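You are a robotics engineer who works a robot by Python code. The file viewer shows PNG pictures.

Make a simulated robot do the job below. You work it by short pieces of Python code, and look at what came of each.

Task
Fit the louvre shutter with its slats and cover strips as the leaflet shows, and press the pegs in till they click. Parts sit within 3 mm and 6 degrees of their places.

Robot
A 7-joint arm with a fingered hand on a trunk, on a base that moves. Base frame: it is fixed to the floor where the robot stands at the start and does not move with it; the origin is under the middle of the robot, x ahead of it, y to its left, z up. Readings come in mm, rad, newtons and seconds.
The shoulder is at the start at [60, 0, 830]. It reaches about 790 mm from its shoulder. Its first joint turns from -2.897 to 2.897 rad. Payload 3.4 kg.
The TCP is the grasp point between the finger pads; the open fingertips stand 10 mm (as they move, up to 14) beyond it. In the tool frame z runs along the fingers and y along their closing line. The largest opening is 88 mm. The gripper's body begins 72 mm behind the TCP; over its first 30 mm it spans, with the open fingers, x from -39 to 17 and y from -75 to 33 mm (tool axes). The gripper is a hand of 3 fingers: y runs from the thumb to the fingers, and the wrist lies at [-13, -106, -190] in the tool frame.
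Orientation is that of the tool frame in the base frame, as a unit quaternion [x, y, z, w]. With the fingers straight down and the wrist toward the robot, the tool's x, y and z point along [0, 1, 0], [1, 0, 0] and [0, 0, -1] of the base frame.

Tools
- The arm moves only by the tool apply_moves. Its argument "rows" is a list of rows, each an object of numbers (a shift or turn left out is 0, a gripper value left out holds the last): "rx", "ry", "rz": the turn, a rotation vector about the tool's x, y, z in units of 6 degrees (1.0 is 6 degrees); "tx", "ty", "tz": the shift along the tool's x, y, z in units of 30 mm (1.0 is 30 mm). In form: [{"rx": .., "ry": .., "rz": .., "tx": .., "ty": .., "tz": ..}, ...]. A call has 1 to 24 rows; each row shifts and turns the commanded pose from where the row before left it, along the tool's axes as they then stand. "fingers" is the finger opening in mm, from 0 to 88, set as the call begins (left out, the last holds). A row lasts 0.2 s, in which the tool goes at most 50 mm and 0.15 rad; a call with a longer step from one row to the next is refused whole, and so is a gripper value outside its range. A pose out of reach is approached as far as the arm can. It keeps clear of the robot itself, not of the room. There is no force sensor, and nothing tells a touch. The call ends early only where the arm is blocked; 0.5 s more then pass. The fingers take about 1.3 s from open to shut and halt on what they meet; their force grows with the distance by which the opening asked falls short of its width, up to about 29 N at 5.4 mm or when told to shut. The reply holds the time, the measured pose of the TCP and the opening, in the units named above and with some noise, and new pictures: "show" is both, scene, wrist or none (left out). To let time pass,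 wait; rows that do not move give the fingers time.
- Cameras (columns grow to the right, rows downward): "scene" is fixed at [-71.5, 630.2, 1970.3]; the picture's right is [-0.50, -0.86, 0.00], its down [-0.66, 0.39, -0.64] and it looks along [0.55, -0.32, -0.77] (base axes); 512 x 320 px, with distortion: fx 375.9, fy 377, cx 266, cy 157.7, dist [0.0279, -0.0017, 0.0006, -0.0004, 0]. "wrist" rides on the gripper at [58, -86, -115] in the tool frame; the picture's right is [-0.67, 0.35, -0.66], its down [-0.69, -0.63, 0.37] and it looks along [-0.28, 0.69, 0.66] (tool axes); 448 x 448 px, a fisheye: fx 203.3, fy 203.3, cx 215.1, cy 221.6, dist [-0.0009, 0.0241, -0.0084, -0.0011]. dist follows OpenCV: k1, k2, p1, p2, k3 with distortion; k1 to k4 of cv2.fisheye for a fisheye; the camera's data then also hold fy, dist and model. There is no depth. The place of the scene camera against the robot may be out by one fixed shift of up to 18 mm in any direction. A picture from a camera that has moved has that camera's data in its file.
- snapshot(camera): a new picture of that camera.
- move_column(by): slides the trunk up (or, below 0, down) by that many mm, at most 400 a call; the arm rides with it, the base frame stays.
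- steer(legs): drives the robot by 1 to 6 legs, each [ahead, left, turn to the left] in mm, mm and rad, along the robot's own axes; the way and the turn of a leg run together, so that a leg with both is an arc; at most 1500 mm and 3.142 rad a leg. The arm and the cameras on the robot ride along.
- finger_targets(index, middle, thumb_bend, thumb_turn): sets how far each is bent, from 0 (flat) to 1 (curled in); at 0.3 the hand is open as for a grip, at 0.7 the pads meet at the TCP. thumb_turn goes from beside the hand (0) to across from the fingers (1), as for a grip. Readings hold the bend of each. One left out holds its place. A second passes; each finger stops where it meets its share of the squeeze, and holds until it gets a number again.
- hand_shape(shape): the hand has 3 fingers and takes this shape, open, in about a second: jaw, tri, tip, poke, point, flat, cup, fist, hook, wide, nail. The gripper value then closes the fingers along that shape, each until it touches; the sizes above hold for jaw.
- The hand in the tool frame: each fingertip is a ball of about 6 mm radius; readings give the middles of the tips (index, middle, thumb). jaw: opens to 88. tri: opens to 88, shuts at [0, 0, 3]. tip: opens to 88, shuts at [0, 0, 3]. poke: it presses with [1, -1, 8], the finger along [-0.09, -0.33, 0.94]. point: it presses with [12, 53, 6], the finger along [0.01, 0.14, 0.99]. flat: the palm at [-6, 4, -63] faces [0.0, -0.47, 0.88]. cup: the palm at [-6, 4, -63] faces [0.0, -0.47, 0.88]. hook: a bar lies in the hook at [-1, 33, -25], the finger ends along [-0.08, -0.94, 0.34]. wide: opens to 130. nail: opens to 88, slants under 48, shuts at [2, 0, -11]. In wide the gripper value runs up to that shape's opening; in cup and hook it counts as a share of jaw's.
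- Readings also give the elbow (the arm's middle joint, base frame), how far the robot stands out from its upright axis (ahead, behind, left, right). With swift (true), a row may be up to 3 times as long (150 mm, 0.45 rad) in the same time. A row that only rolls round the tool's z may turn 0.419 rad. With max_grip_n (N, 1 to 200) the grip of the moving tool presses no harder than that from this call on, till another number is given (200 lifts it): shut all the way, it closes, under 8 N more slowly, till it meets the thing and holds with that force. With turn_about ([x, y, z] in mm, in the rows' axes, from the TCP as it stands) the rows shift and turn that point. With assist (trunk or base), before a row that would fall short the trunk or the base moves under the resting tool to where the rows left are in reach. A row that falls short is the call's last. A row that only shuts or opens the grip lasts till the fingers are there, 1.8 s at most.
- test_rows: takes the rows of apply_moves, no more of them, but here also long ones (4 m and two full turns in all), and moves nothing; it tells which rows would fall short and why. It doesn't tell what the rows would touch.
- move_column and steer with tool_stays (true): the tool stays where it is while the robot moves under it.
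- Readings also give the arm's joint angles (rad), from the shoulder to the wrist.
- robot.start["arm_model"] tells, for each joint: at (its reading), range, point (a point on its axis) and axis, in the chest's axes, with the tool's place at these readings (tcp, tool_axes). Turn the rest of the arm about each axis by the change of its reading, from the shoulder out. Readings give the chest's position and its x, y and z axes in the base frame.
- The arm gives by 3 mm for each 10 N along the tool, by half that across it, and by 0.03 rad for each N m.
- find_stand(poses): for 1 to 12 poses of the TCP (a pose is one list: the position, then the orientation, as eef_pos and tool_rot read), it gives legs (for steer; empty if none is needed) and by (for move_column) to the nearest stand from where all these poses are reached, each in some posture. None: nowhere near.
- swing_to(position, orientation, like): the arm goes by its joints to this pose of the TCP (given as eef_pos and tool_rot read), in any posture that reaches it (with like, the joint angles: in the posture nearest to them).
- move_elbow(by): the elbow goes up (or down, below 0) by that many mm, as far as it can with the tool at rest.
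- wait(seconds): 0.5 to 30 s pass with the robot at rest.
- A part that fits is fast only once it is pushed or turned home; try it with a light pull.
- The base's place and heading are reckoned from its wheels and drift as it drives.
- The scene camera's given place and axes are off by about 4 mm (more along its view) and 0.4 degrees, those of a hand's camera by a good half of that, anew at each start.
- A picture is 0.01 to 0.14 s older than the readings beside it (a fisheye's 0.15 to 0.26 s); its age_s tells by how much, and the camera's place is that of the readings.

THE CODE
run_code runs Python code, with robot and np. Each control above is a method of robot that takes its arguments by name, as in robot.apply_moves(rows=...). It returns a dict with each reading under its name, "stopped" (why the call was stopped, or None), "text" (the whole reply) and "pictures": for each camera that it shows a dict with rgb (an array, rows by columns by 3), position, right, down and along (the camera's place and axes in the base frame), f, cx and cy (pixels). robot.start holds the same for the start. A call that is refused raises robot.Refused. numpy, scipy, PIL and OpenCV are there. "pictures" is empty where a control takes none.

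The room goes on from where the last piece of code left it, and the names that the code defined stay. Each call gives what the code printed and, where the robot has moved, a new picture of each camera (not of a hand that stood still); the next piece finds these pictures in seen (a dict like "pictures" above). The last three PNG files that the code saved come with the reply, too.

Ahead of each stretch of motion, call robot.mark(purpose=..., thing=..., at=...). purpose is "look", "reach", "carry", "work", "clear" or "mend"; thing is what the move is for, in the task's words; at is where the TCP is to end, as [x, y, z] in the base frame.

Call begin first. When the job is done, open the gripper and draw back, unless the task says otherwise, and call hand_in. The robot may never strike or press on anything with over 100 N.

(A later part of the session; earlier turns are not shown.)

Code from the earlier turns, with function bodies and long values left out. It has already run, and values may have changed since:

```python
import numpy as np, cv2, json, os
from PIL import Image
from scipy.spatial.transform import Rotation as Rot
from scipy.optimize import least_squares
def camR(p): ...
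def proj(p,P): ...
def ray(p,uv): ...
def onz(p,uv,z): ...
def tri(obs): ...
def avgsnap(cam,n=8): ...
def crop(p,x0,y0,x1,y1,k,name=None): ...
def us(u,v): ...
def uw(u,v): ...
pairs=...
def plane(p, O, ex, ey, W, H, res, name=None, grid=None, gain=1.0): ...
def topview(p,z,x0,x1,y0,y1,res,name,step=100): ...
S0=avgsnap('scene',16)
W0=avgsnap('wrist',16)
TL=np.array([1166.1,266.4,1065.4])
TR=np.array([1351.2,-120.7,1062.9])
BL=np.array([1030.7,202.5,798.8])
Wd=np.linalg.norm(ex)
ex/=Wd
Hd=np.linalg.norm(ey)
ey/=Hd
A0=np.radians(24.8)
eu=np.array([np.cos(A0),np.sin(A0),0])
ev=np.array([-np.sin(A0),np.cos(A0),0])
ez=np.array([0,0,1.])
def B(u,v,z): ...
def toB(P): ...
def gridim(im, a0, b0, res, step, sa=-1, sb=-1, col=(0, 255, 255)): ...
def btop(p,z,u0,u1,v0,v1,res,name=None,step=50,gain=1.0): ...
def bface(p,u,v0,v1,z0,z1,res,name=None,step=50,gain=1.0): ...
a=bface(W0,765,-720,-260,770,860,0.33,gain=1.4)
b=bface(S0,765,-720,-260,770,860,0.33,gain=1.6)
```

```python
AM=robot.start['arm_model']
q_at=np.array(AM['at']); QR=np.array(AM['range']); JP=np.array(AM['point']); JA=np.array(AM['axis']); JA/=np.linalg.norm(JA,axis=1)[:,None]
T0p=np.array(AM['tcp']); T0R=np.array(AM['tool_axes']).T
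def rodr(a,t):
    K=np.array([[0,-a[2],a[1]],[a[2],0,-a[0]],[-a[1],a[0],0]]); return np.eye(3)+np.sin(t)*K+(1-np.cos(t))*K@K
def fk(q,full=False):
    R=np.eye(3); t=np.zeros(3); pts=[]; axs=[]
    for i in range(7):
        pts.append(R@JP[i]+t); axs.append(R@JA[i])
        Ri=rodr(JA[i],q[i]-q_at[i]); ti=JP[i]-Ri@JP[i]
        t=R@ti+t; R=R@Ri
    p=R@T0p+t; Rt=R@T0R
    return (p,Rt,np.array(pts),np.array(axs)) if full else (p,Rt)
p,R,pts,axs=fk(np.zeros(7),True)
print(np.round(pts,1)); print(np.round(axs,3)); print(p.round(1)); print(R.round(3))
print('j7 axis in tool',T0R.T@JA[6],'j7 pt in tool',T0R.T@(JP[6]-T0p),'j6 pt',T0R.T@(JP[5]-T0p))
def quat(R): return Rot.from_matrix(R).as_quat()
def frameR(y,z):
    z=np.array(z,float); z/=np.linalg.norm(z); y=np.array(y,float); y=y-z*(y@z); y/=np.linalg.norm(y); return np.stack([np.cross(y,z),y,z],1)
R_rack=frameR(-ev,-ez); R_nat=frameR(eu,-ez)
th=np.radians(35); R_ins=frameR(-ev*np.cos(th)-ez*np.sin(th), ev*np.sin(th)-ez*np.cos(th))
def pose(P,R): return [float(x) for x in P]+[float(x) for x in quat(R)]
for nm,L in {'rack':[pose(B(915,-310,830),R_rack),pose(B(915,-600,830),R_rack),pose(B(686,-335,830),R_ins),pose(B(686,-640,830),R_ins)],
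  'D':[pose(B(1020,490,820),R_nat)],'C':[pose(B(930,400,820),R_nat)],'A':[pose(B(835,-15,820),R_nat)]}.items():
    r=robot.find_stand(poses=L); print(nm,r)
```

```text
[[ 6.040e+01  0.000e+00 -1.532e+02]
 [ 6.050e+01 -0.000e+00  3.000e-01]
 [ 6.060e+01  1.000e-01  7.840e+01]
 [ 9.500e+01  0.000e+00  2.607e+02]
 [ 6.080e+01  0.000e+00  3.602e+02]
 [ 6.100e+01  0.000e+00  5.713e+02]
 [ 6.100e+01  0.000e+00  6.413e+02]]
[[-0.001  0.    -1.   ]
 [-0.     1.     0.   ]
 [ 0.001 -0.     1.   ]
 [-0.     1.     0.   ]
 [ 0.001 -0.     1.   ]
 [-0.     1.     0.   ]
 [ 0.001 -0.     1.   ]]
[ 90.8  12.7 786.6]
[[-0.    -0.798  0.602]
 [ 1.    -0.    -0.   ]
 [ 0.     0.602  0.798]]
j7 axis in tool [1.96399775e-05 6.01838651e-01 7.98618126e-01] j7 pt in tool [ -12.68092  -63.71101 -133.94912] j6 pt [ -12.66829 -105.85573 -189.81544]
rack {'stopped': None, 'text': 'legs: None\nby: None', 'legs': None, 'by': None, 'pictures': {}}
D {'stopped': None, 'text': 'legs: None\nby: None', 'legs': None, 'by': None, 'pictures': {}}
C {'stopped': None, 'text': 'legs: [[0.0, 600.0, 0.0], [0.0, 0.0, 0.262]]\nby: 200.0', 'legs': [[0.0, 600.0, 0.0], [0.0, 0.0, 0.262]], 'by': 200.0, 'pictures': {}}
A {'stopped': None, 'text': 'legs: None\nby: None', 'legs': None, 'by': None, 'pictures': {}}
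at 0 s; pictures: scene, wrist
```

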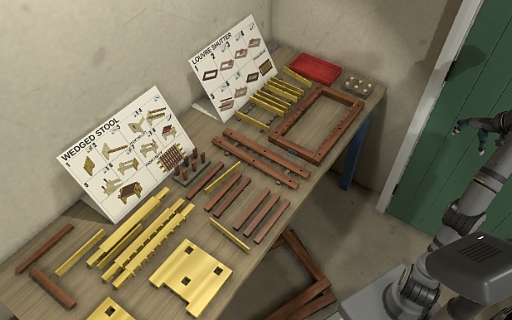

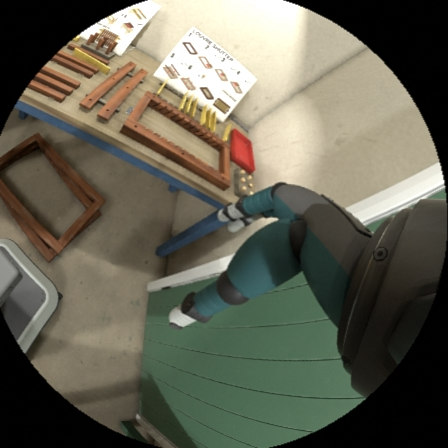

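```python
def cropg(p,x0,y0,x1,y1,k,name=None,step=10,gain=1.0,gamma=1.0,pts=None,lines=None):
    src=np.clip(p['rgb'].astype(np.float32)*gain,0,255)
    if gamma!=1: src=255*(src/255)**gamma
    n=int((x1-x0)*k); m=int((y1-y0)*k)
    U,V=np.meshgrid(x0+np.arange(n)/k,y0+np.arange(m)/k)
    im=np.clip(cv2.remap(src.astype(np.float32),U.astype(np.float32),V.astype(np.float32),cv2.INTER_CUBIC),0,255).astype(np.uint8).copy()
    if step:
        for x in range(int(np.ceil(x0/step)*step),int(x1),step):
            i=int((x-x0)*k); cv2.line(im,(i,0),(i,6),(0,255,255),1); cv2.putText(im,str(x),(i+1,16),0,0.35,(0,255,255),1)
        for y in range(int(np.ceil(y0/step)*step),int(y1),step):
            j=int((y-y0)*k); cv2.line(im,(0,j),(6,j),(0,255,255),1); cv2.putText(im,str(y),(8,j+4),0,0.35,(0,255,255),1)
    if lines is not None:
        for L in lines:
            col=(0,255,0)
            if isinstance(L,tuple): L,col=L
            L=np.asarray(L,float)
            Q=np.vstack([np.linspace(L[i],L[i+1],12) for i in range(len(L)-1)])
            uv=(proj(p,Q)-[x0,y0])*k
            cv2.polylines(im,[np.round(uv*16).astype(np.int32)],False,col,1,cv2.LINE_AA,4)
    if pts is not None:
        for uv in (proj(p,pts)-[x0,y0])*k:
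            cv2.drawMarker(im,(int(round(uv[0])),int(round(uv[1]))),(0,255,0),cv2.MARKER_CROSS,7,1)
    if name: Image.fromarray(im).save(name)
    return im
cropg(S0,250,130,512,320,5,'s0.png',gamma=0.7);
cropg(W0,0,120,200,370,5,'w0.png',gamma=0.7);
cropg(S0,400,80,512,260,6,'s1.png',gamma=0.7);
```

```text
at 0 s; pictures: s0.png, w0.png, s1.png
```

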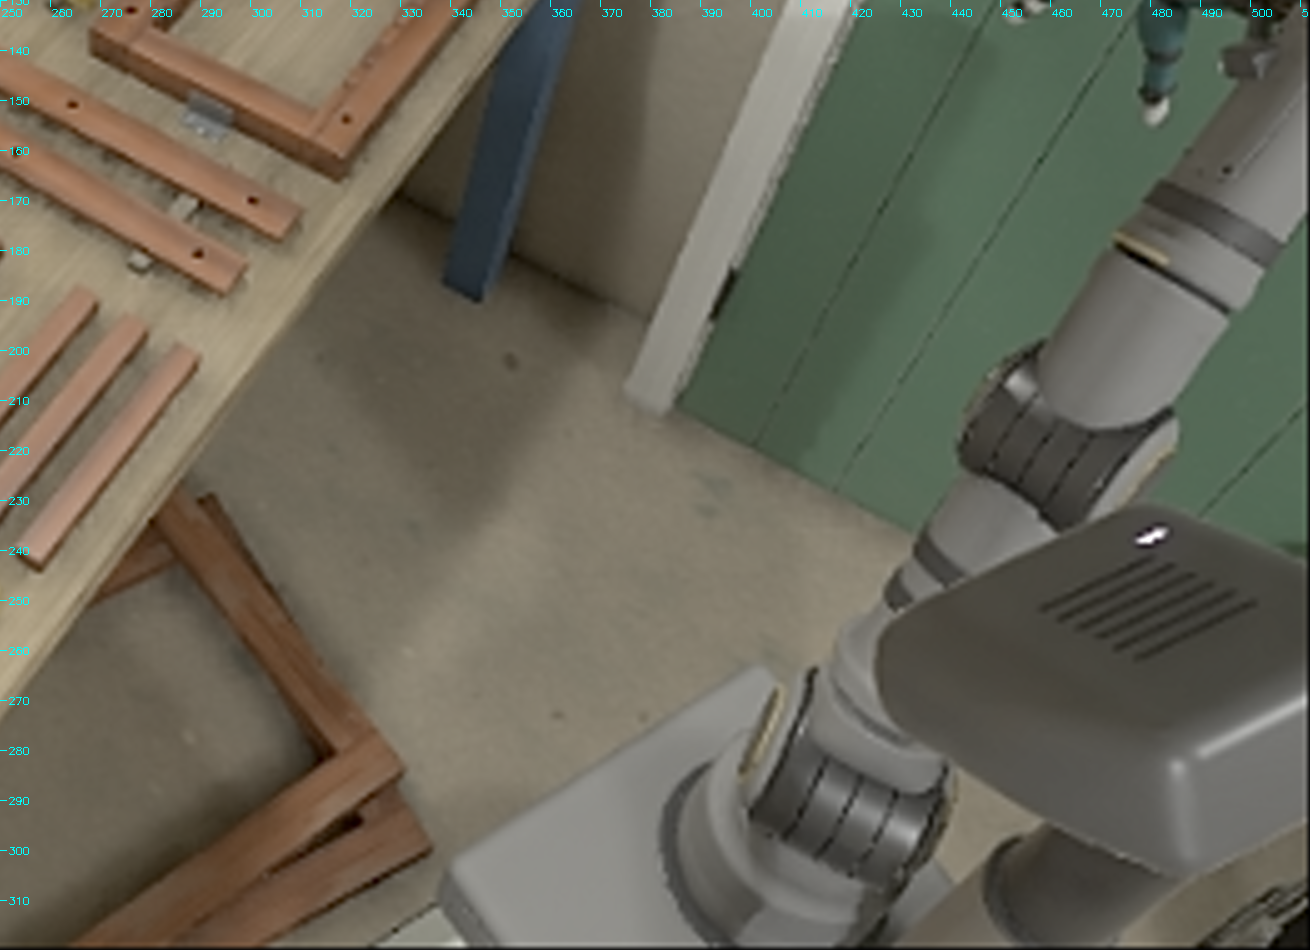

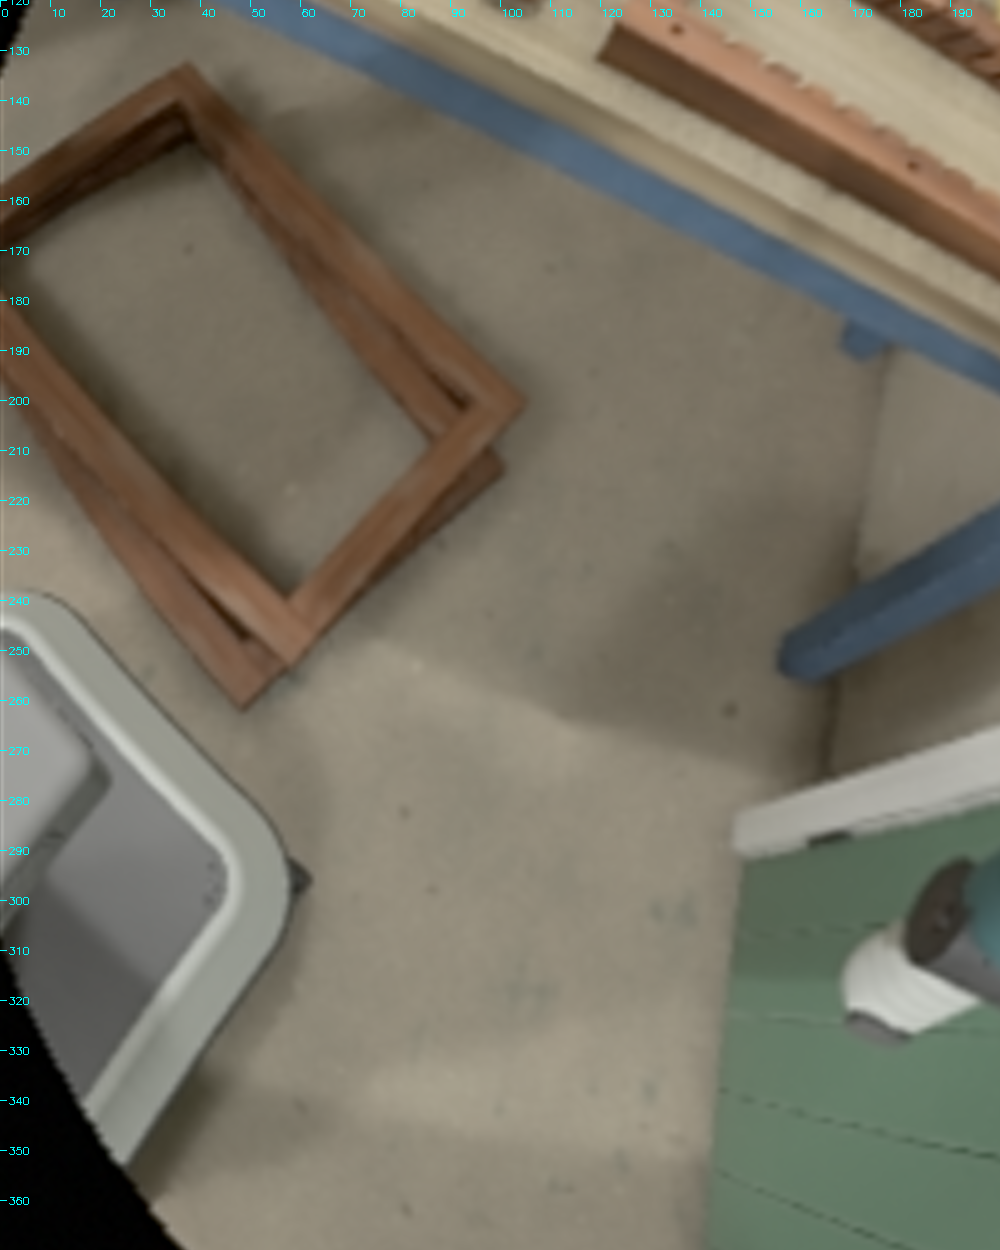

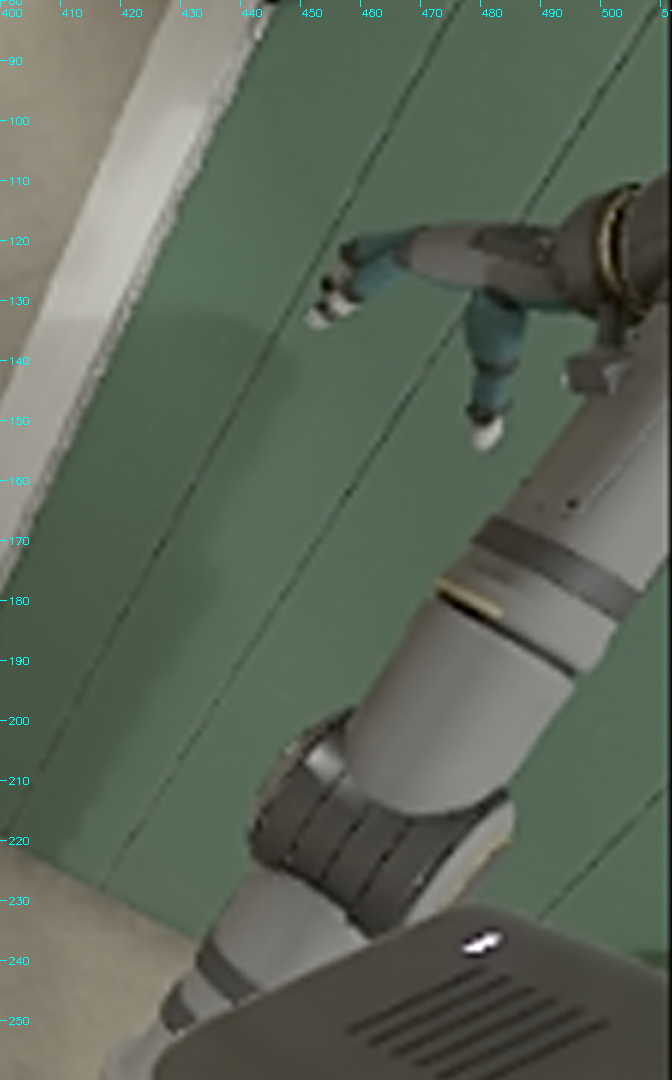

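```python
def s5(u,v): return np.array([250+u/5,130+v/5])
def w5(u,v): return np.array([u/5,120+v/5])
def darkc(p,uv,r=2.2):
    g=p['rgb'].astype(float).sum(2); uv=np.array(uv,float)
    for _ in range(4):
        x0,y0=np.round(uv).astype(int); R=int(r+2)
        Y,X=np.mgrid[y0-R:y0+R+1,x0-R:x0+R+1]; G=g[Y,X]; D=np.hypot(X-uv[0],Y-uv[1])
        bg=np.median(G[(D>r-0.7)&(D<r+0.8)]); w=np.clip(bg-G,0,None)**1.5*(D<=r)
        uv=np.array([(w*X).sum(),(w*Y).sum()])/w.sum()
    return uv
obs={k:(darkc(S0,us(*a)),darkc(W0,uw(*b))) for k,(a,b) in pairs.items() if k[0] in 'hs'}
obs.update({k:(us(*a),uw(*b)) for k,(a,b) in pairs.items() if k[0]=='l'})
floor={'spot1':(darkc(S0,s5(511,361),2.5),darkc(W0,w5(730,710))),'spot2':(darkc(S0,s5(558,714)),darkc(W0,w5(404,812))),'spot3':(s5(408,651),w5(417,665)),'spot4':(s5(190,737),w5(290,489))}
obs.update(floor)
other={'ffA':(s5(430,848),w5(244,707)),'ffB':(s5(402,768),w5(294,655)),'ffC':(s5(213,495),w5(504,467)),'doorA':(s5(624,394),w5(733,820)),'doorB':(s5(662,417),w5(738,857)),'legA':(s5(444,283),w5(779,655)),'legB':(s5(481,302),w5(803,684))}
def adj(p,x):
    q=dict(p); R=Rot.from_rotvec(x[3:6]).as_matrix()@camR(p)
    q['position']=p['position']+x[:3]; q['right'],q['down'],q['along']=R.T; return q
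names=list(obs)
P0=np.array([tri([(S0,obs[k][0]),(W0,obs[k][1])])[0] for k in names])
eef0=np.array(robot.start['eef_pos']); Rr0=Rot.from_quat(robot.start['tool_rot']).as_matrix()
thumbP=eef0+Rr0@np.array(robot.start['fingertips'][2]); 
def res(x):
    S=adj(S0,x[:6]); W=adj(W0,x[6:12]); P=x[12:].reshape(-1,3); r=[]
    for i,k in enumerate(names):
        s=0.3 if k[0] in 'hs' else 0.6
        r+=list((proj(S,P[i])[0]-obs[k][0])/s)+list((proj(W,P[i])[0]-obs[k][1])/s)
        if k in floor: r.append(P[i,2]/1.0)
    for grp in (['holeNL','holeNM','holeNR','holeFL'],['s1n','s1m','s1f','s2n','s2m','s2f']):
        z=np.array([P[names.index(k),2] for k in grp]); r+=list((z-z.mean())/0.5)
    r+=list((proj(S,thumbP)[0]-np.array([400+486/6,80+437/6]))/1.0)
    r+=list(x[:3]/11)+list(x[3:6]/0.005)+list(x[6:9]/2)+list(x[9:12]/0.003)
    return np.array(r)
sol=least_squares(res,np.r_[np.zeros(12),P0.ravel()],x_scale=np.r_[[1,1,1,.001,.001,.001]*2,np.ones(P0.size)])
print(sol.cost,sol.x[:12].round(4))
SX=sol.x[:6].copy(); S0a=adj(S0,SX); W0a=adj(W0,sol.x[6:12])
for i,k in enumerate(names): print(k,sol.x[12:].reshape(-1,3)[i].round(1),toB(sol.x[12:].reshape(-1,3)[i]).round(1))
for k,(a,b) in other.items():
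    P,e=tri([(S0a,a),(W0a,b)]); print(k,P.round(0),toB(P).round(0),e)
print('door line',onz(W0a,[w5(741,870),w5(722,1050),w5(700,1245),[139,400]],0).round(0))
print('ff far corner',onz(W0a,[w5(527,400),w5(186,63)],70).round(0))
print('ff near',onz(W0a,[w5(120,565),w5(20,405)],35).round(0))
print('base',onz(W0a,[w5(180,722),w5(312,880),w5(125,1165),w5(220,1020)],0).round(0))
```

```text
10.135273146954201 [-9.1183e+00 -4.4780e+00 -6.4480e-01  9.0000e-04  7.1000e-03 -7.0000e-04
  5.7590e-01  6.9130e-01 -3.8720e-01 -1.8000e-03  1.5000e-03 -3.0000e-04]
holeNL [636.1 -40.  833.3] [ 560.6 -303.1  833.3]
holeNM [ 708.4 -194.5  833.2] [ 561.5 -473.7  833.2]
holeNR [ 778.7 -349.7  833.2] [ 560.2 -644.1  833.2]
holeFL [822.4  45.5 833.2] [ 765.6 -303.6  833.2]
s1n [592.8 124.5 819.1] [ 590.4 -135.6  819.1]
s1m [747.7 195.4 819. ] [ 760.7 -136.3  819. ]
s1f [901.9 267.5 819.3] [ 930.9 -135.5  819.3]
s2n [613.8  61.2 819.2] [ 582.9 -201.9  819.2]
s2m [767.8 132.6 819.1] [ 752.6 -201.7  819.1]
s2f [920.4 209.3 819.7] [ 923.3 -196.1  819.7]
leafTL [1148.4  260.5 1061.7] [1151.8 -245.2 1061.7]
leafTR [1324.  -121.3 1061.4] [1151.  -665.4 1061.4]
leafBL [1012.6  197.2  799.2] [1001.9 -245.7  799.2]
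leafBR [1182.7 -182.9  803.1] [ 996.9 -662.2  803.1]
spot1 [ 739.  -475.8   -0. ] [ 471.3 -741.9   -0. ]
spot2 [ 360.1 -237.    -0. ] [ 227.5 -366.2   -0. ]
spot3 [ 4.999e+02 -1.399e+02  1.000e-01] [ 3.951e+02 -3.367e+02  1.000e-01]
spot4 [539.1 120.2  -0. ] [ 539.8 -117.    -0. ]
ffA [316. -27.  13.] [ 275. -157.   13.] [array([-0.3 , -0.34]), array([-0.19,  0.33])]
ffB [389. -36.  57.] [ 338. -196.   57.] [array([-0.63, -0.81]), array([-0.5 ,  0.74])]
ffC [757. -49.  25.] [ 667. -362.   25.] [array([0.07, 0.17]), array([ 0.12, -0.11])]
doorA [ 624. -559.   10.] [ 331. -769.   10.] [array([0.6, 0.9]), array([ 0.58, -0.77])]
doorB [ 595. -602.  -29.] [ 287. -796.  -29.] [array([0.08, 0.12]), array([ 0.07, -0.1 ])]
legA [ 885. -498.  -45.] [ 595. -823.  -45.] [array([0.57, 1.56]), array([ 1.12, -0.96])]
legB [ 881. -558.  -95.] [ 566. -876.  -95.] [array([-0.38, -1.24]), array([-0.9,  0.7])]
door line [[ 573. -606.    0.]
 [ 364. -706.    0.]
 [ 134. -805.    0.]
 [ -53. -897.    0.]]
ff far corner [[823. -13.  70.]
 [772. 689.  70.]]
ff near [[319. 183.  35.]
 [340. 416.  35.]]
base [[ 254.   18.    0.]
 [ 229. -203.    0.]
 [-164. -216.    0.]
 [  39. -213.    0.]]
at 0 s; pictures: none, as the robot has not moved
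```

```python
P,e=tri([(S0a,s5(765,668)),(W0a,w5(82,765))]); print('platform FR',P.round(0),e)
print('platform FL',onz(S0a,[s5(440,868),s5(455,858)],P[2]).round(0))
# bench edge
for z in (797,):
    print(toB(onz(S0a,[s5(520,25),s5(300,305),s5(100,565)],z)).round(0))
def onu(p,uv,u):
    r=ray(p,uv); t=(u-p['position']@eu)/(r@eu); return p['position']+r*t[:,None]
print('leg floor',toB(onz(S0a,[s5(444,283),s5(481,302)],0)).round(0),toB(onz(W0a,[w5(779,655),w5(803,684)],0)).round(0))
for u in (515,545): print(u,toB(onu(W0a,[w5(600,95),w5(600,118),w5(600,145),w5(600,188)],u)).round(0))
btop(S0a,829,480,1200,-900,800,1.0,'t0.png',50)
btop(W0a,835,480,1100,-900,-50,0.65,'t2.png',50);
```

```text
platform FR [164. -98. 665.] [array([-0.23, -0.18]), array([-0.16,  0.34])]
platform FL [[168. 193. 665.]
 [168. 180. 665.]]
[[ 503. -507.  797.]
 [ 510. -153.  797.]
 [ 512.  109.  797.]]
leg floor [[ 594. -800.    0.]
 [ 542. -801.   -0.]] [[ 567. -798.    0.]
 [ 537. -840.    0.]]
515 [[ 515. -283.  802.]
 [ 515. -290.  786.]
 [ 515. -297.  766.]
 [ 515. -310.  732.]]
545 [[ 545. -282.  774.]
 [ 545. -289.  756.]
 [ 545. -298.  735.]
 [ 545. -311.  699.]]
at 0 s; pictures: t0.png, t2.png
```

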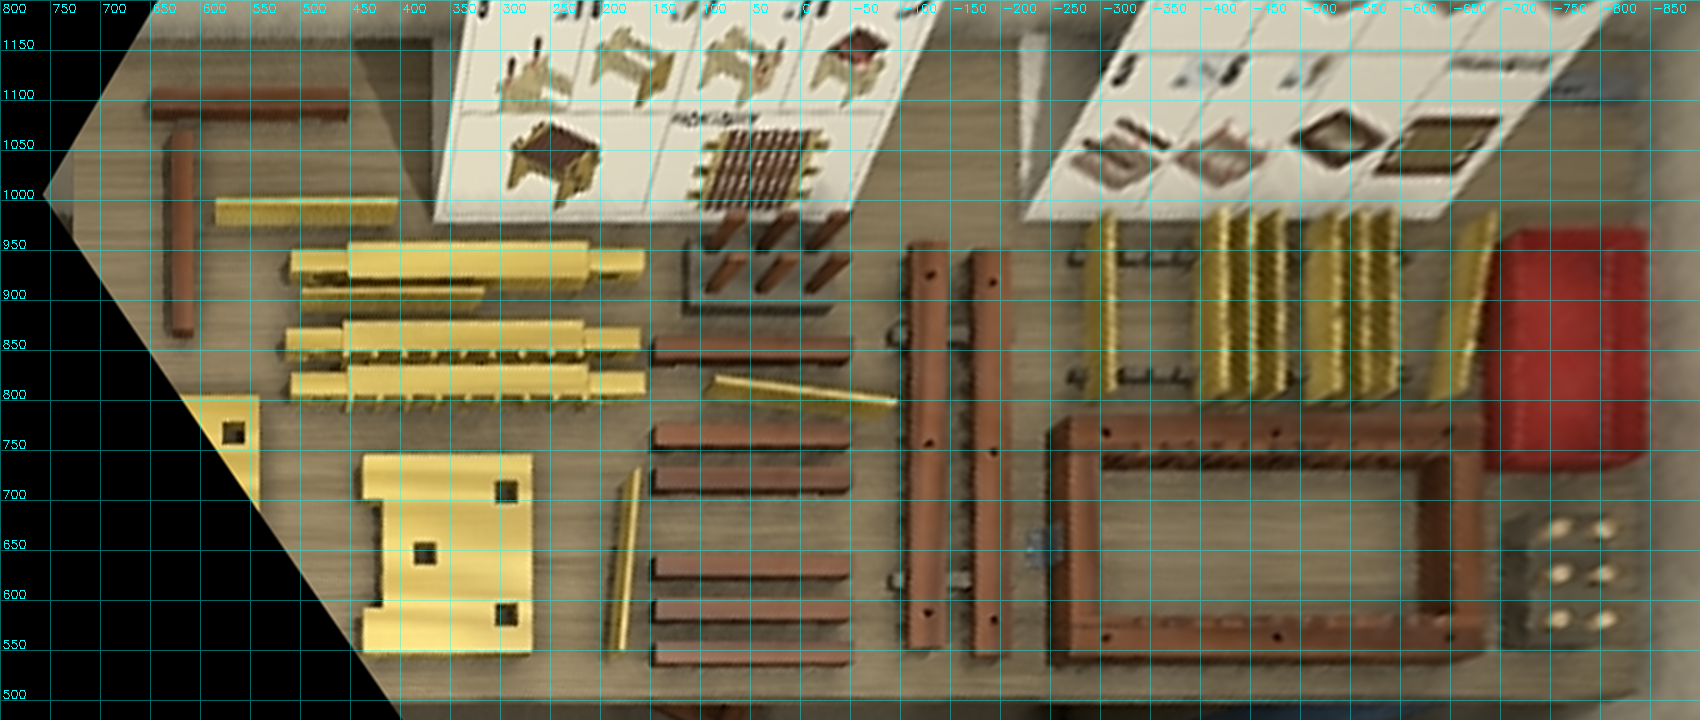

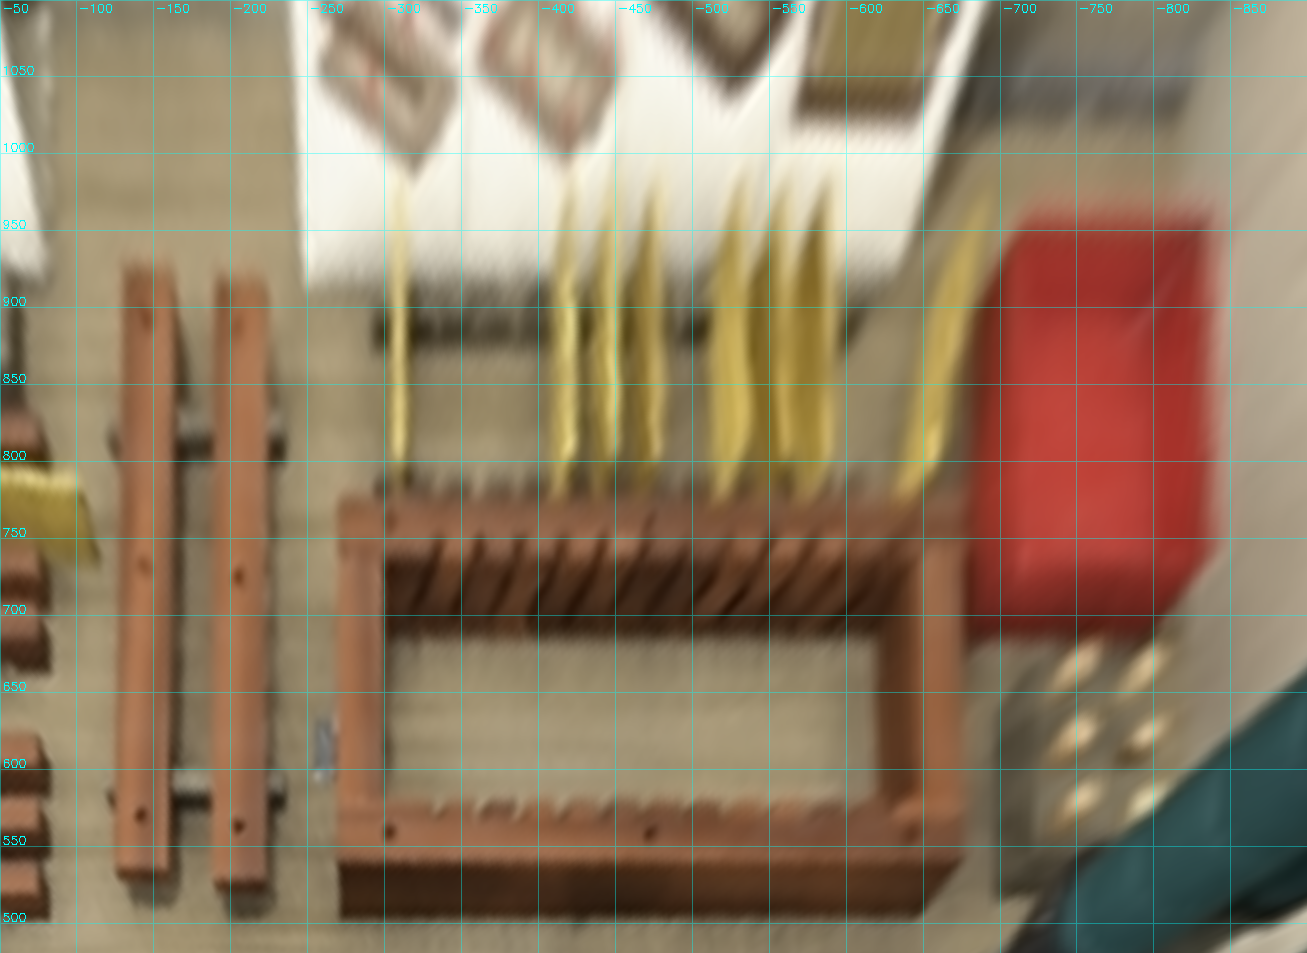

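```python
def jac(q):
    p,R,pts,axs=fk(q,True); return p,R,np.vstack([np.cross(axs,p-pts).T,axs.T*200])
def ik(p,R,q0,iters=80,marg=0.0,null=0.0):
    q=np.array(q0,float); lo=QR[:,0]+marg; hi=QR[:,1]-marg; mid=QR.mean(1); hw=(QR[:,1]-QR[:,0])/2
    for it in range(iters):
        pc,Rc,J=jac(q); e=np.r_[p-pc,200*Rot.from_matrix(R@Rc.T).as_rotvec()]
        if np.linalg.norm(e)<0.02 and (null==0 or it>25): break
        n=np.linalg.norm(e); e2=e*min(1,60/max(n,1e-9))
        Jp=J.T@np.linalg.inv(J@J.T+np.eye(6)*(4+min(n,50)*2))
        dq=Jp@e2
        act=((q<=lo)&(dq<0))|((q>=hi)&(dq>0))
        if act.any():
            J2=J.copy(); J2[:,act]=0; dq=J2.T@np.linalg.solve(J2@J2.T+np.eye(6)*(4+min(n,50)*2),e2)
        if null and it<iters-15:
            g=-((q-mid)/hw)**5/hw; N=np.eye(7)-np.linalg.pinv(J)@J; dq+=null*N@g
        q=np.clip(q+dq,lo,hi)
    pc,Rc=fk(q); err=np.linalg.norm(np.r_[p-pc,200*Rot.from_matrix(R@Rc.T).as_rotvec()])
    return q,err
def Rz(a): return rodr(np.array([0,0,1.]),a)
def tochest(P,R,st):
    x,y,h,zc=st; Rh=Rz(h); return Rh.T@(P-np.array([x,y,zc])),Rh.T@R
def bestik(P,R,st,n=0):
    p,Rc=tochest(P,R,st); w=p+Rc@np.array([-12.7,-105.9,-189.8])-np.array([60.5,0,0]); az=-np.arctan2(w[1],w[0])
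    best=None
    for s3 in (0,-0.9,0.9):
      for q5,q6 in ((0,1.3),(1.2,1.3),(-1.2,1.3)):
        for q7 in (-1.5,1.5):
            q,e=ik(p,Rc,[az-s3*0.4,0.7,s3,1.2,q5,q6,q7],iters=50,null=0.3)
            if e<0.5:
                m=np.minimum(q-QR[:,0],QR[:,1]-q).min()
                if best is None or m>best[1]: best=(q,m)
      if best is not None and best[1]>0.3: break
    return best,np.linalg.norm(w)
def tiltY(R,b): return R@rodr(np.array([0,1.,0]),np.radians(b))
print(toB(tiltY(R_rack,20)[:,2]))
st=(410,-305,0,980)
def show(nm,P,R,st):
    b,d=bestik(P,R,st); print(nm,'d=%.0f'%d, None if b is None else (b[0].round(2),round(b[1],2)))
for beta in (15,25):
    for v in (-310,-419,-582,-668):
        show(f'rack{v} b{beta}',B(870,v,828),tiltY(R_rack,beta),st)
    for v in (-335,-640):
        show(f'slot{v} b{beta}',B(643,v,833),tiltY(R_ins,beta),st)
        show(f'slot{v} up b{beta}',B(643,v-40,890),tiltY(R_ins,beta),st)
for nm,P,R in [('pegN',B(580,-750,830),R_nat),('pegF',B(670,-797,830),R_nat),('hNL',B(561,-303,850),R_nat),('hNM',B(561,-474,850),R_nat),('hNMup',B(561,-474,900),R_nat),('hFR',B(766,-644,850),R_nat),('hFL',B(766,-303,850),R_nat),
  ('strip1',B(760,-136,815),frameR(ev,-ez)),('strip2',B(752,-201,815),frameR(ev,-ez)),('A',B(810,-10,825),R_nat),('A25',B(808,-30,825),tiltY(R_nat,25))]:
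    show(nm,P,R,st)
```

```text
[ 3.42020143e-01 -3.39255991e-18 -9.39692621e-01]
rack-310 b15 d=577 None
rack-419 b15 d=535 (array([-1.1 ,  1.1 , -0.75,  1.  , -0.04,  1.14,  1.95]), np.float64(0.86))
rack-582 b15 d=510 (array([-0.67,  0.9 , -0.41,  1.2 , -0.43,  0.89,  1.92]), np.float64(1.08))
rack-668 b15 d=518 (array([-0.47,  0.92, -0.36,  1.15, -0.44,  0.82,  1.78]), np.float64(1.11))
slot-335 b15 d=314 (array([-1.19,  0.12, -0.36,  2.24, -0.15,  0.62,  2.24]), np.float64(0.33))
slot-335 up b15 d=317 (array([-0.92, -0.07, -0.2 ,  2.23, -0.17,  0.8 ,  2.12]), np.float64(0.34))
slot-640 b15 d=342 (array([-0.27,  0.22, -0.43,  2.12,  0.28,  0.63,  0.93]), np.float64(0.45))
slot-640 up b15 d=378 (array([-0.13,  0.18, -0.39,  1.96,  0.21,  0.84,  0.91]), np.float64(0.61))
rack-310 b25 d=550 (array([-1.27,  1.22, -0.82,  0.83, -0.  ,  1.21,  2.22]), np.float64(0.79))
rack-419 b25 d=506 (array([-1.24,  1.05, -0.85,  1.24, -0.06,  0.9 ,  2.11]), np.float64(0.9))
rack-582 b25 d=479 (array([-0.98,  0.96, -0.84,  1.42, -0.05,  0.61,  1.85]), np.float64(1.1))
rack-668 b25 d=487 (array([-0.76,  0.97, -0.81,  1.36,  0.02,  0.52,  1.66]), np.float64(1.09))
slot-335 b25 d=288 (array([-2.15,  0.2 , -1.28,  2.35, -0.07,  0.46,  2.36]), np.float64(0.22))
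slot-335 up b25 d=288 (array([-2.48,  0.61, -1.9 ,  2.34,  0.65,  0.76,  1.59]), np.float64(0.22))
slot-640 b25 d=311 (array([-0.16,  0.14, -0.34,  2.25,  0.41,  0.45,  0.88]), np.float64(0.31))
slot-640 up b25 d=348 (array([-0.03,  0.09, -0.31,  2.09,  0.31,  0.67,  0.91]), np.float64(0.47))
pegN d=340 (array([ 0.76,  0.26,  0.18,  2.13, -2.18, -0.62,  1.34]), np.float64(0.44))
pegF d=429 (array([ 0.35,  0.54, -0.15,  1.7 ,  0.97,  0.7 , -1.6 ]), np.float64(0.86))
hNL d=230 None
hNM d=167 None
hNMup d=191 None
hFR d=409 (array([-0.18,  0.43, -0.25,  1.81,  0.92,  0.47, -1.2 ]), np.float64(0.76))
hFL d=399 (array([-1.59,  0.56, -0.89,  1.86,  0.47,  0.33,  0.08]), np.float64(0.71))
strip1 d=528 (array([-0.75,  0.96,  0.25,  1.06,  0.49,  0.9 , -1.39]), np.float64(1.02))
strip2 d=495 (array([-0.35,  0.92,  0.68,  1.31,  0.12,  0.82, -1.33]), np.float64(1.14))
A d=607 None
A25 d=535 (array([-0.97,  1.04,  0.37,  0.99, -0.87,  0.49,  1.4 ]), np.float64(0.96))
at 0 s; pictures: none, as the robot has not moved
```

```python
import pickle
class St: pass
G=St(); G.last=robot.start; G.log=[]
def meas(r=None):
    r=r or G.last
    return np.array(r['eef_pos'],float),Rot.from_quat(r['tool_rot']).as_matrix()
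G.cp,G.cR=meas()
def slerpR(Ra,Rb,s): return Ra@Rot.from_rotvec(s*Rot.from_matrix(Ra.T@Rb).as_rotvec()).as_matrix()
def sample_path(p0,R0,wps,blend=True):
    # wps: list of (p,R,mm per row); returns list of poses, one for each row
    P=[(p0,R0)]+[(np.asarray(w[0],float),w[1]) for w in wps]; T=[0.]
    for i,w in enumerate(wps):
        d=np.linalg.norm(P[i+1][0]-P[i][0]); a=np.linalg.norm(Rot.from_matrix(P[i][1].T@P[i+1][1]).as_rotvec())
        T.append(T[-1]+max(d/w[2],a/(w[3] if len(w)>3 else 0.13),1e-6))
    n=max(1,int(np.ceil(T[-1]-1e-6))); out=[]
    for k in range(1,n+1):
        t=T[-1]*k/n; i=min(np.searchsorted(T,t-1e-9)-1,len(wps)-1); i=max(i,0); s=(t-T[i])/(T[i+1]-T[i])
        out.append((P[i][0]+s*(P[i+1][0]-P[i][0]),slerpR(P[i][1],P[i+1][1],s)))
    return out
def to_rows(p,R,poses):
    rows=[]
    for q,Q in poses:
        t=R.T@(q-p)/30; r=Rot.from_matrix(R.T@Q).as_rotvec()/np.radians(6)
        rows.append(dict(tx=float(t[0]),ty=float(t[1]),tz=float(t[2]),rx=float(r[0]),ry=float(r[1]),rz=float(r[2]))); p,R=q,Q
    return rows
def brief(r):
    p,R=meas(r)
    return 't=%.1f pos=%s B=%s w=%s q=%s elbow=%s stop=%s'%(r['t'],p.round(1),toB(p).round(1),r['width'],r['joint angles'],r['elbow'],r['stopped'])
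def go(wps,fingers=None,test=False,hold=0,verbose=True,**kw):
    poses=sample_path(G.cp,G.cR,wps); poses+= [poses[-1]]*hold
    rows=to_rows(G.cp,G.cR,poses)
    if test:
        if len(rows)>24: rows=to_rows(G.cp,G.cR,poses[1::2]+poses[-1:])
        r=robot.test_rows(rows=rows); print(len(poses),r['text']); return r
    for i in range(0,len(rows),24):
        a=dict(rows=rows[i:i+24],**kw)
        if fingers is not None and i==0: a['fingers']=float(fingers)
        r=robot.apply_moves(**a); G.last=r; G.log.append(r)
        G.cp,G.cR=poses[min(i+23,len(poses)-1)]
        p,R=meas(r); e=p-G.cp; ea=Rot.from_matrix(R@G.cR.T).as_rotvec()
        if r['stopped'] or np.linalg.norm(e)>8:
            print('!!',r['text']); G.cp,G.cR=p,R; G.bad=True; return r
    G.bad=False
    if verbose: print(brief(r),'err',toB(e).round(1),toB(ea).round(3))
    return r
def other(r):
    G.last=r; G.log.append(r); G.cp,G.cR=meas(r); print(r['text']); return r
Rfront=Rz(np.radians(35))@frameR([1,0,0],-ez)
go([([330,-150,1060],slerpR(G.cR,Rfront,0.5),45),([330,-20,1020],Rfront,45)],test=True);
```

```text
7 every row is in reach
fingertips at the last pose, as now bent (base frame): [[367.0, 12.0, 1019.0], [376.0, 1.0, 1018.0], [289.0, -49.0, 1020.0]]
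at 0 s; pictures: scene, wrist
```

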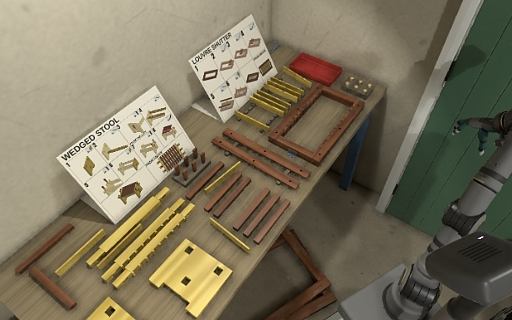

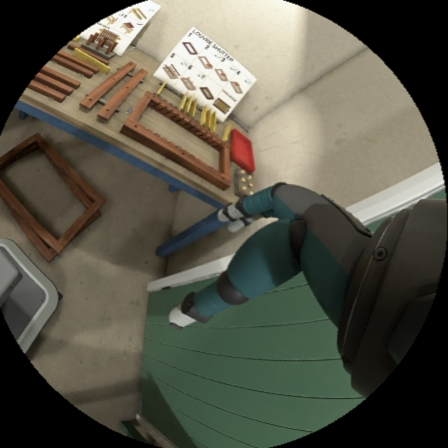

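```python
robot.mark(purpose='reach',thing='slats in the rack',at=[600,-225,1000])
r=other(robot.move_column(by=150,tool_stays=True))
p0,R0=G.cp.copy(),G.cR.copy()
r=go([([370,-130,1055],slerpR(R0,Rfront,0.5),45),([400,90,1000],Rfront,45)])
print(r['text'])
```

```text
t: 2.8
eef_pos: [273.3, -296.4, 1107.4]
tool_rot: [0.707, 0.707, 0.0, 0.0]
width: 87.5
shape: jaw
bend: [0.3, 0.3, 0.3, 0.97]
fingertips: [[5.0, 48.7, 1.3], [-9.1, 50.3, 2.4], [-0.3, -49.6, 1.0]]
joint angles: [0.876, -0.059, -0.342, 1.557, 0.588, 1.419, -1.244]
elbow: [62.3, -18.3, 1243.7]
trunk travel left (down, up): [-453.0, 137.0]
robot x, y, heading: [-1.4, 0.0, -0.001]
stands out: [337.0, 245.0, 237.0, 354.0]
chest position: [-0.4, 0.0, 979.4]
chest axes: [[1.0, 0.0, 0.0007], [0.0, 1.0, -0.0001], [-0.0007, 0.0001, 1.0]]
t=5.9 pos=[401.   91.5 999.5] B=[402.4 -85.1 999.5] w=87.5 q=[0.386, -0.335, 0.377, 2.147, 0.648, 0.846, -0.925] elbow=[14.3, 34.2, 1236.0] stop=None err [ 1.5  0.9 -0.5] [-0.002 -0.001 -0.002]
t: 5.9
eef_pos: [401.0, 91.5, 999.5]
tool_rot: [0.463, 0.887, 0.0, 0.001]
width: 87.5
shape: jaw
bend: [0.3, 0.3, 0.3, 0.97]
fingertips: [[5.0, 48.7, 1.3], [-9.1, 50.3, 2.4], [-0.3, -49.6, 1.0]]
joint angles: [0.386, -0.335, 0.377, 2.147, 0.648, 0.846, -0.925]
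elbow: [14.3, 34.2, 1236.0]
joints allow a turn about the tool's z of: [0.524, -2.269]
trunk travel left (down, up): [-453.0, 137.0]
robot x, y, heading: [-1.4, 0.0, -0.001]
stands out: [463.0, 245.0, 238.0, 237.0]
chest position: [-0.3, 0.5, 979.2]
chest axes: [[1.0, 0.0, 0.0006], [0.0, 1.0, -0.0006], [-0.0006, 0.0006, 1.0]]
at 6 s; pictures: scene, wrist
```

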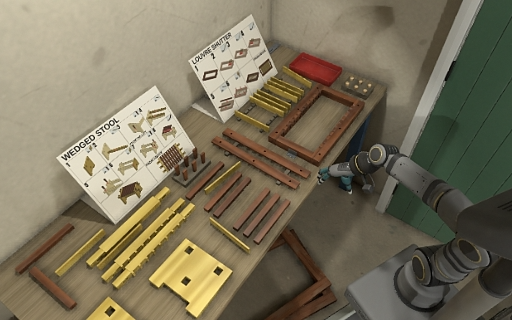

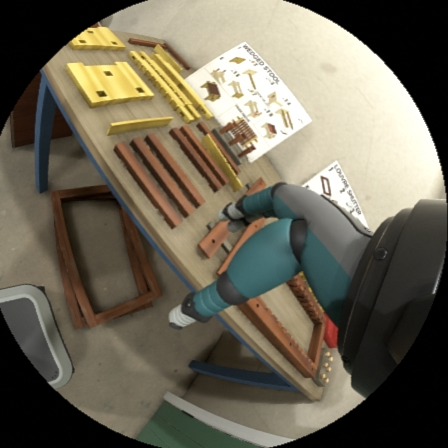

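```python
VIEWS={'W0':W0}
def view(name,n=6):
    p=avgsnap('wrist',n); p['read']=G.last; p.pop('all'); p.pop('last'); VIEWS[name]=p
    return p
W1=view('W1',10); S1=avgsnap('scene',8)
print({k:v for k,v in W1.items() if k not in('rgb','read')})
topview(W1,0,-200,1300,-900,1300,1.8,'t1.png',100)
btop(W1,829,480,1200,-500,800,0.9,'t0.png',50);
cropg(W1,0,0,448,448,2.5,'w0.png',step=20);
```

```text
{'position': array([ 296.9,   89. , 1114.2]), 'right': array([ 0.6687, -0.3509,  0.6555]), 'down': array([-0.1254, -0.9222, -0.3658]), 'along': array([ 0.7328,  0.1624, -0.6607]), 'f': 203.3, 'cx': 215.1, 'cy': 221.6, 'fy': 203.3, 'dist': array([-0.0009,  0.0241, -0.0084, -0.0011]), 'model': 'fisheye', 'age_s': 0.22}
at 6 s; pictures: t1.png, t0.png, w0.png
```

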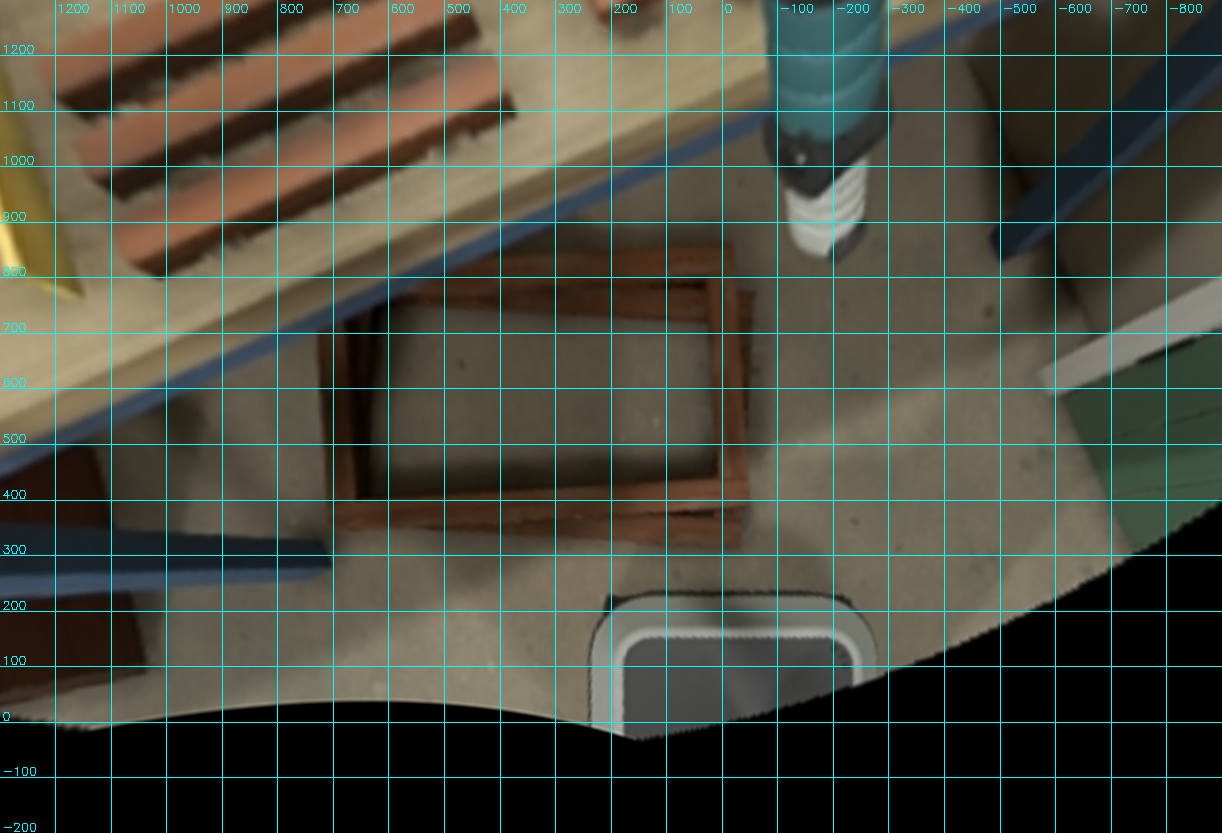

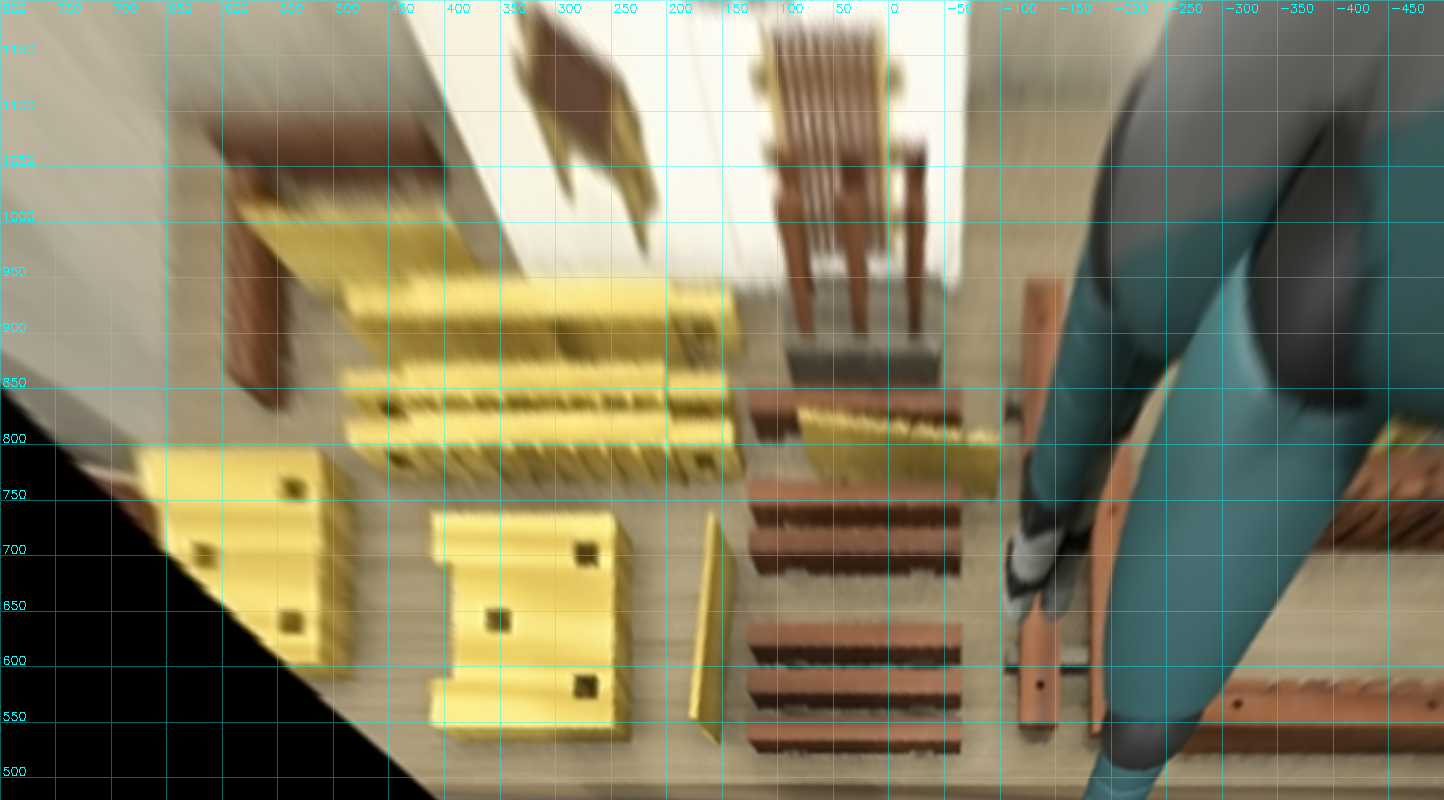

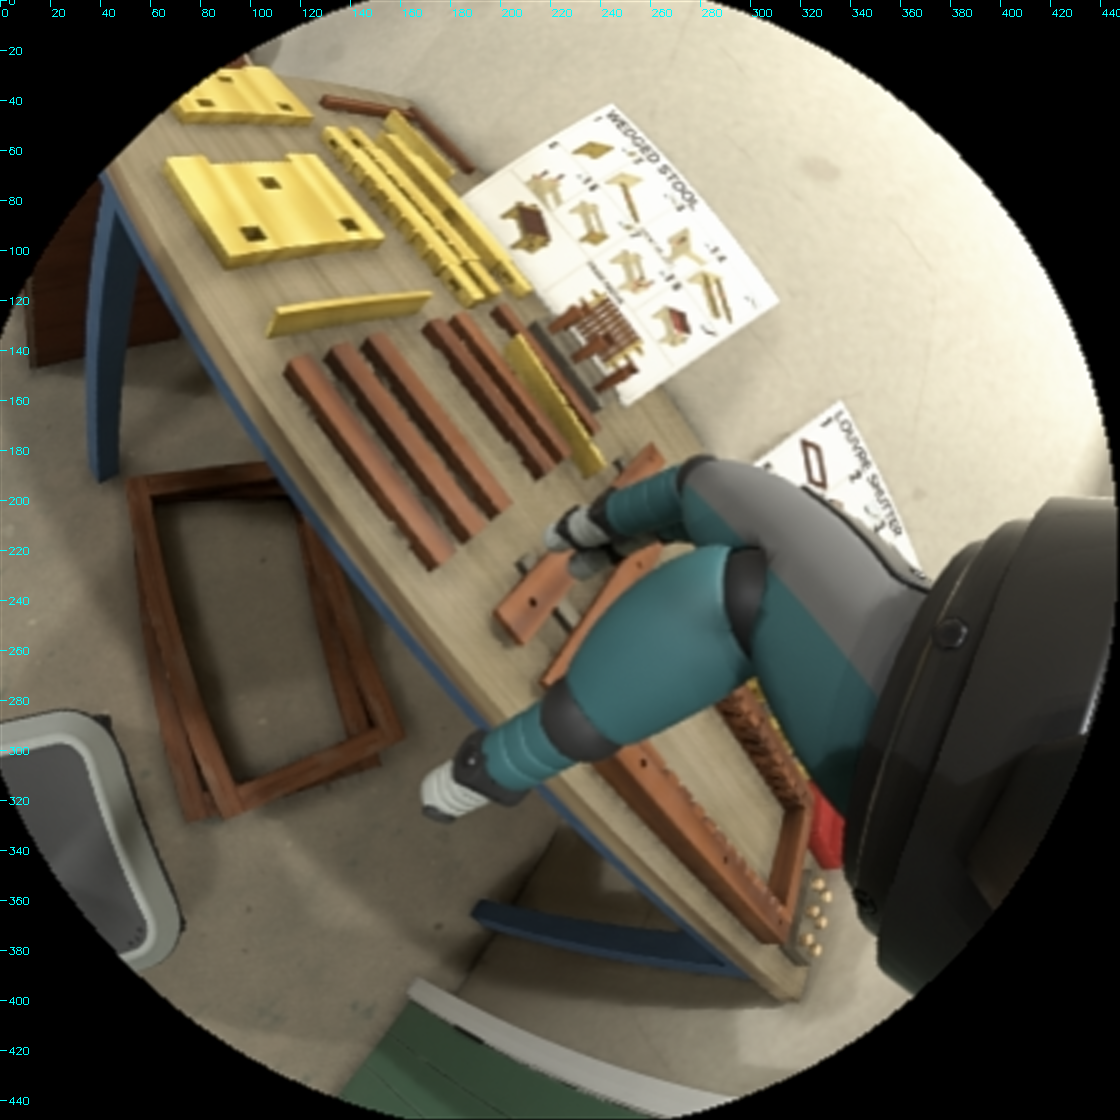

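```python
r=other(robot.steer(legs=[[20,-310,0],[190,0,0]]))
W2=view('W2',10); S2=avgsnap('scene',8)
topview(W2,0,-200,1300,-900,500,1.4,'t1.png',100)
btop(W2,833,480,1100,-900,0,0.7,'t0.png',50);
```

```text
t: 9.3
eef_pos: [610.3, -230.6, 999.5]
tool_rot: [0.463, 0.886, 0.0, 0.001]
width: 87.5
shape: jaw
bend: [0.3, 0.3, 0.3, 0.97]
fingertips: [[5.0, 48.7, 1.3], [-9.1, 50.3, 2.4], [-0.3, -49.6, 1.0]]
joint angles: [0.386, -0.335, 0.377, 2.143, 0.646, 0.85, -0.923]
elbow: [224.6, -287.6, 1236.1]
trunk travel left (down, up): [-453.0, 137.0]
robot x, y, heading: [212.4, -320.0, -0.005]
stands out: [462.0, 247.0, 260.0, 259.0]
chest position: [208.8, -318.3, 979.6]
chest axes: [[1.0, -0.0025, 0.0012], [0.0025, 1.0, -0.0006], [-0.0012, 0.0006, 1.0]]
at 9 s; pictures: scene, wrist, t1.png, t0.png
```

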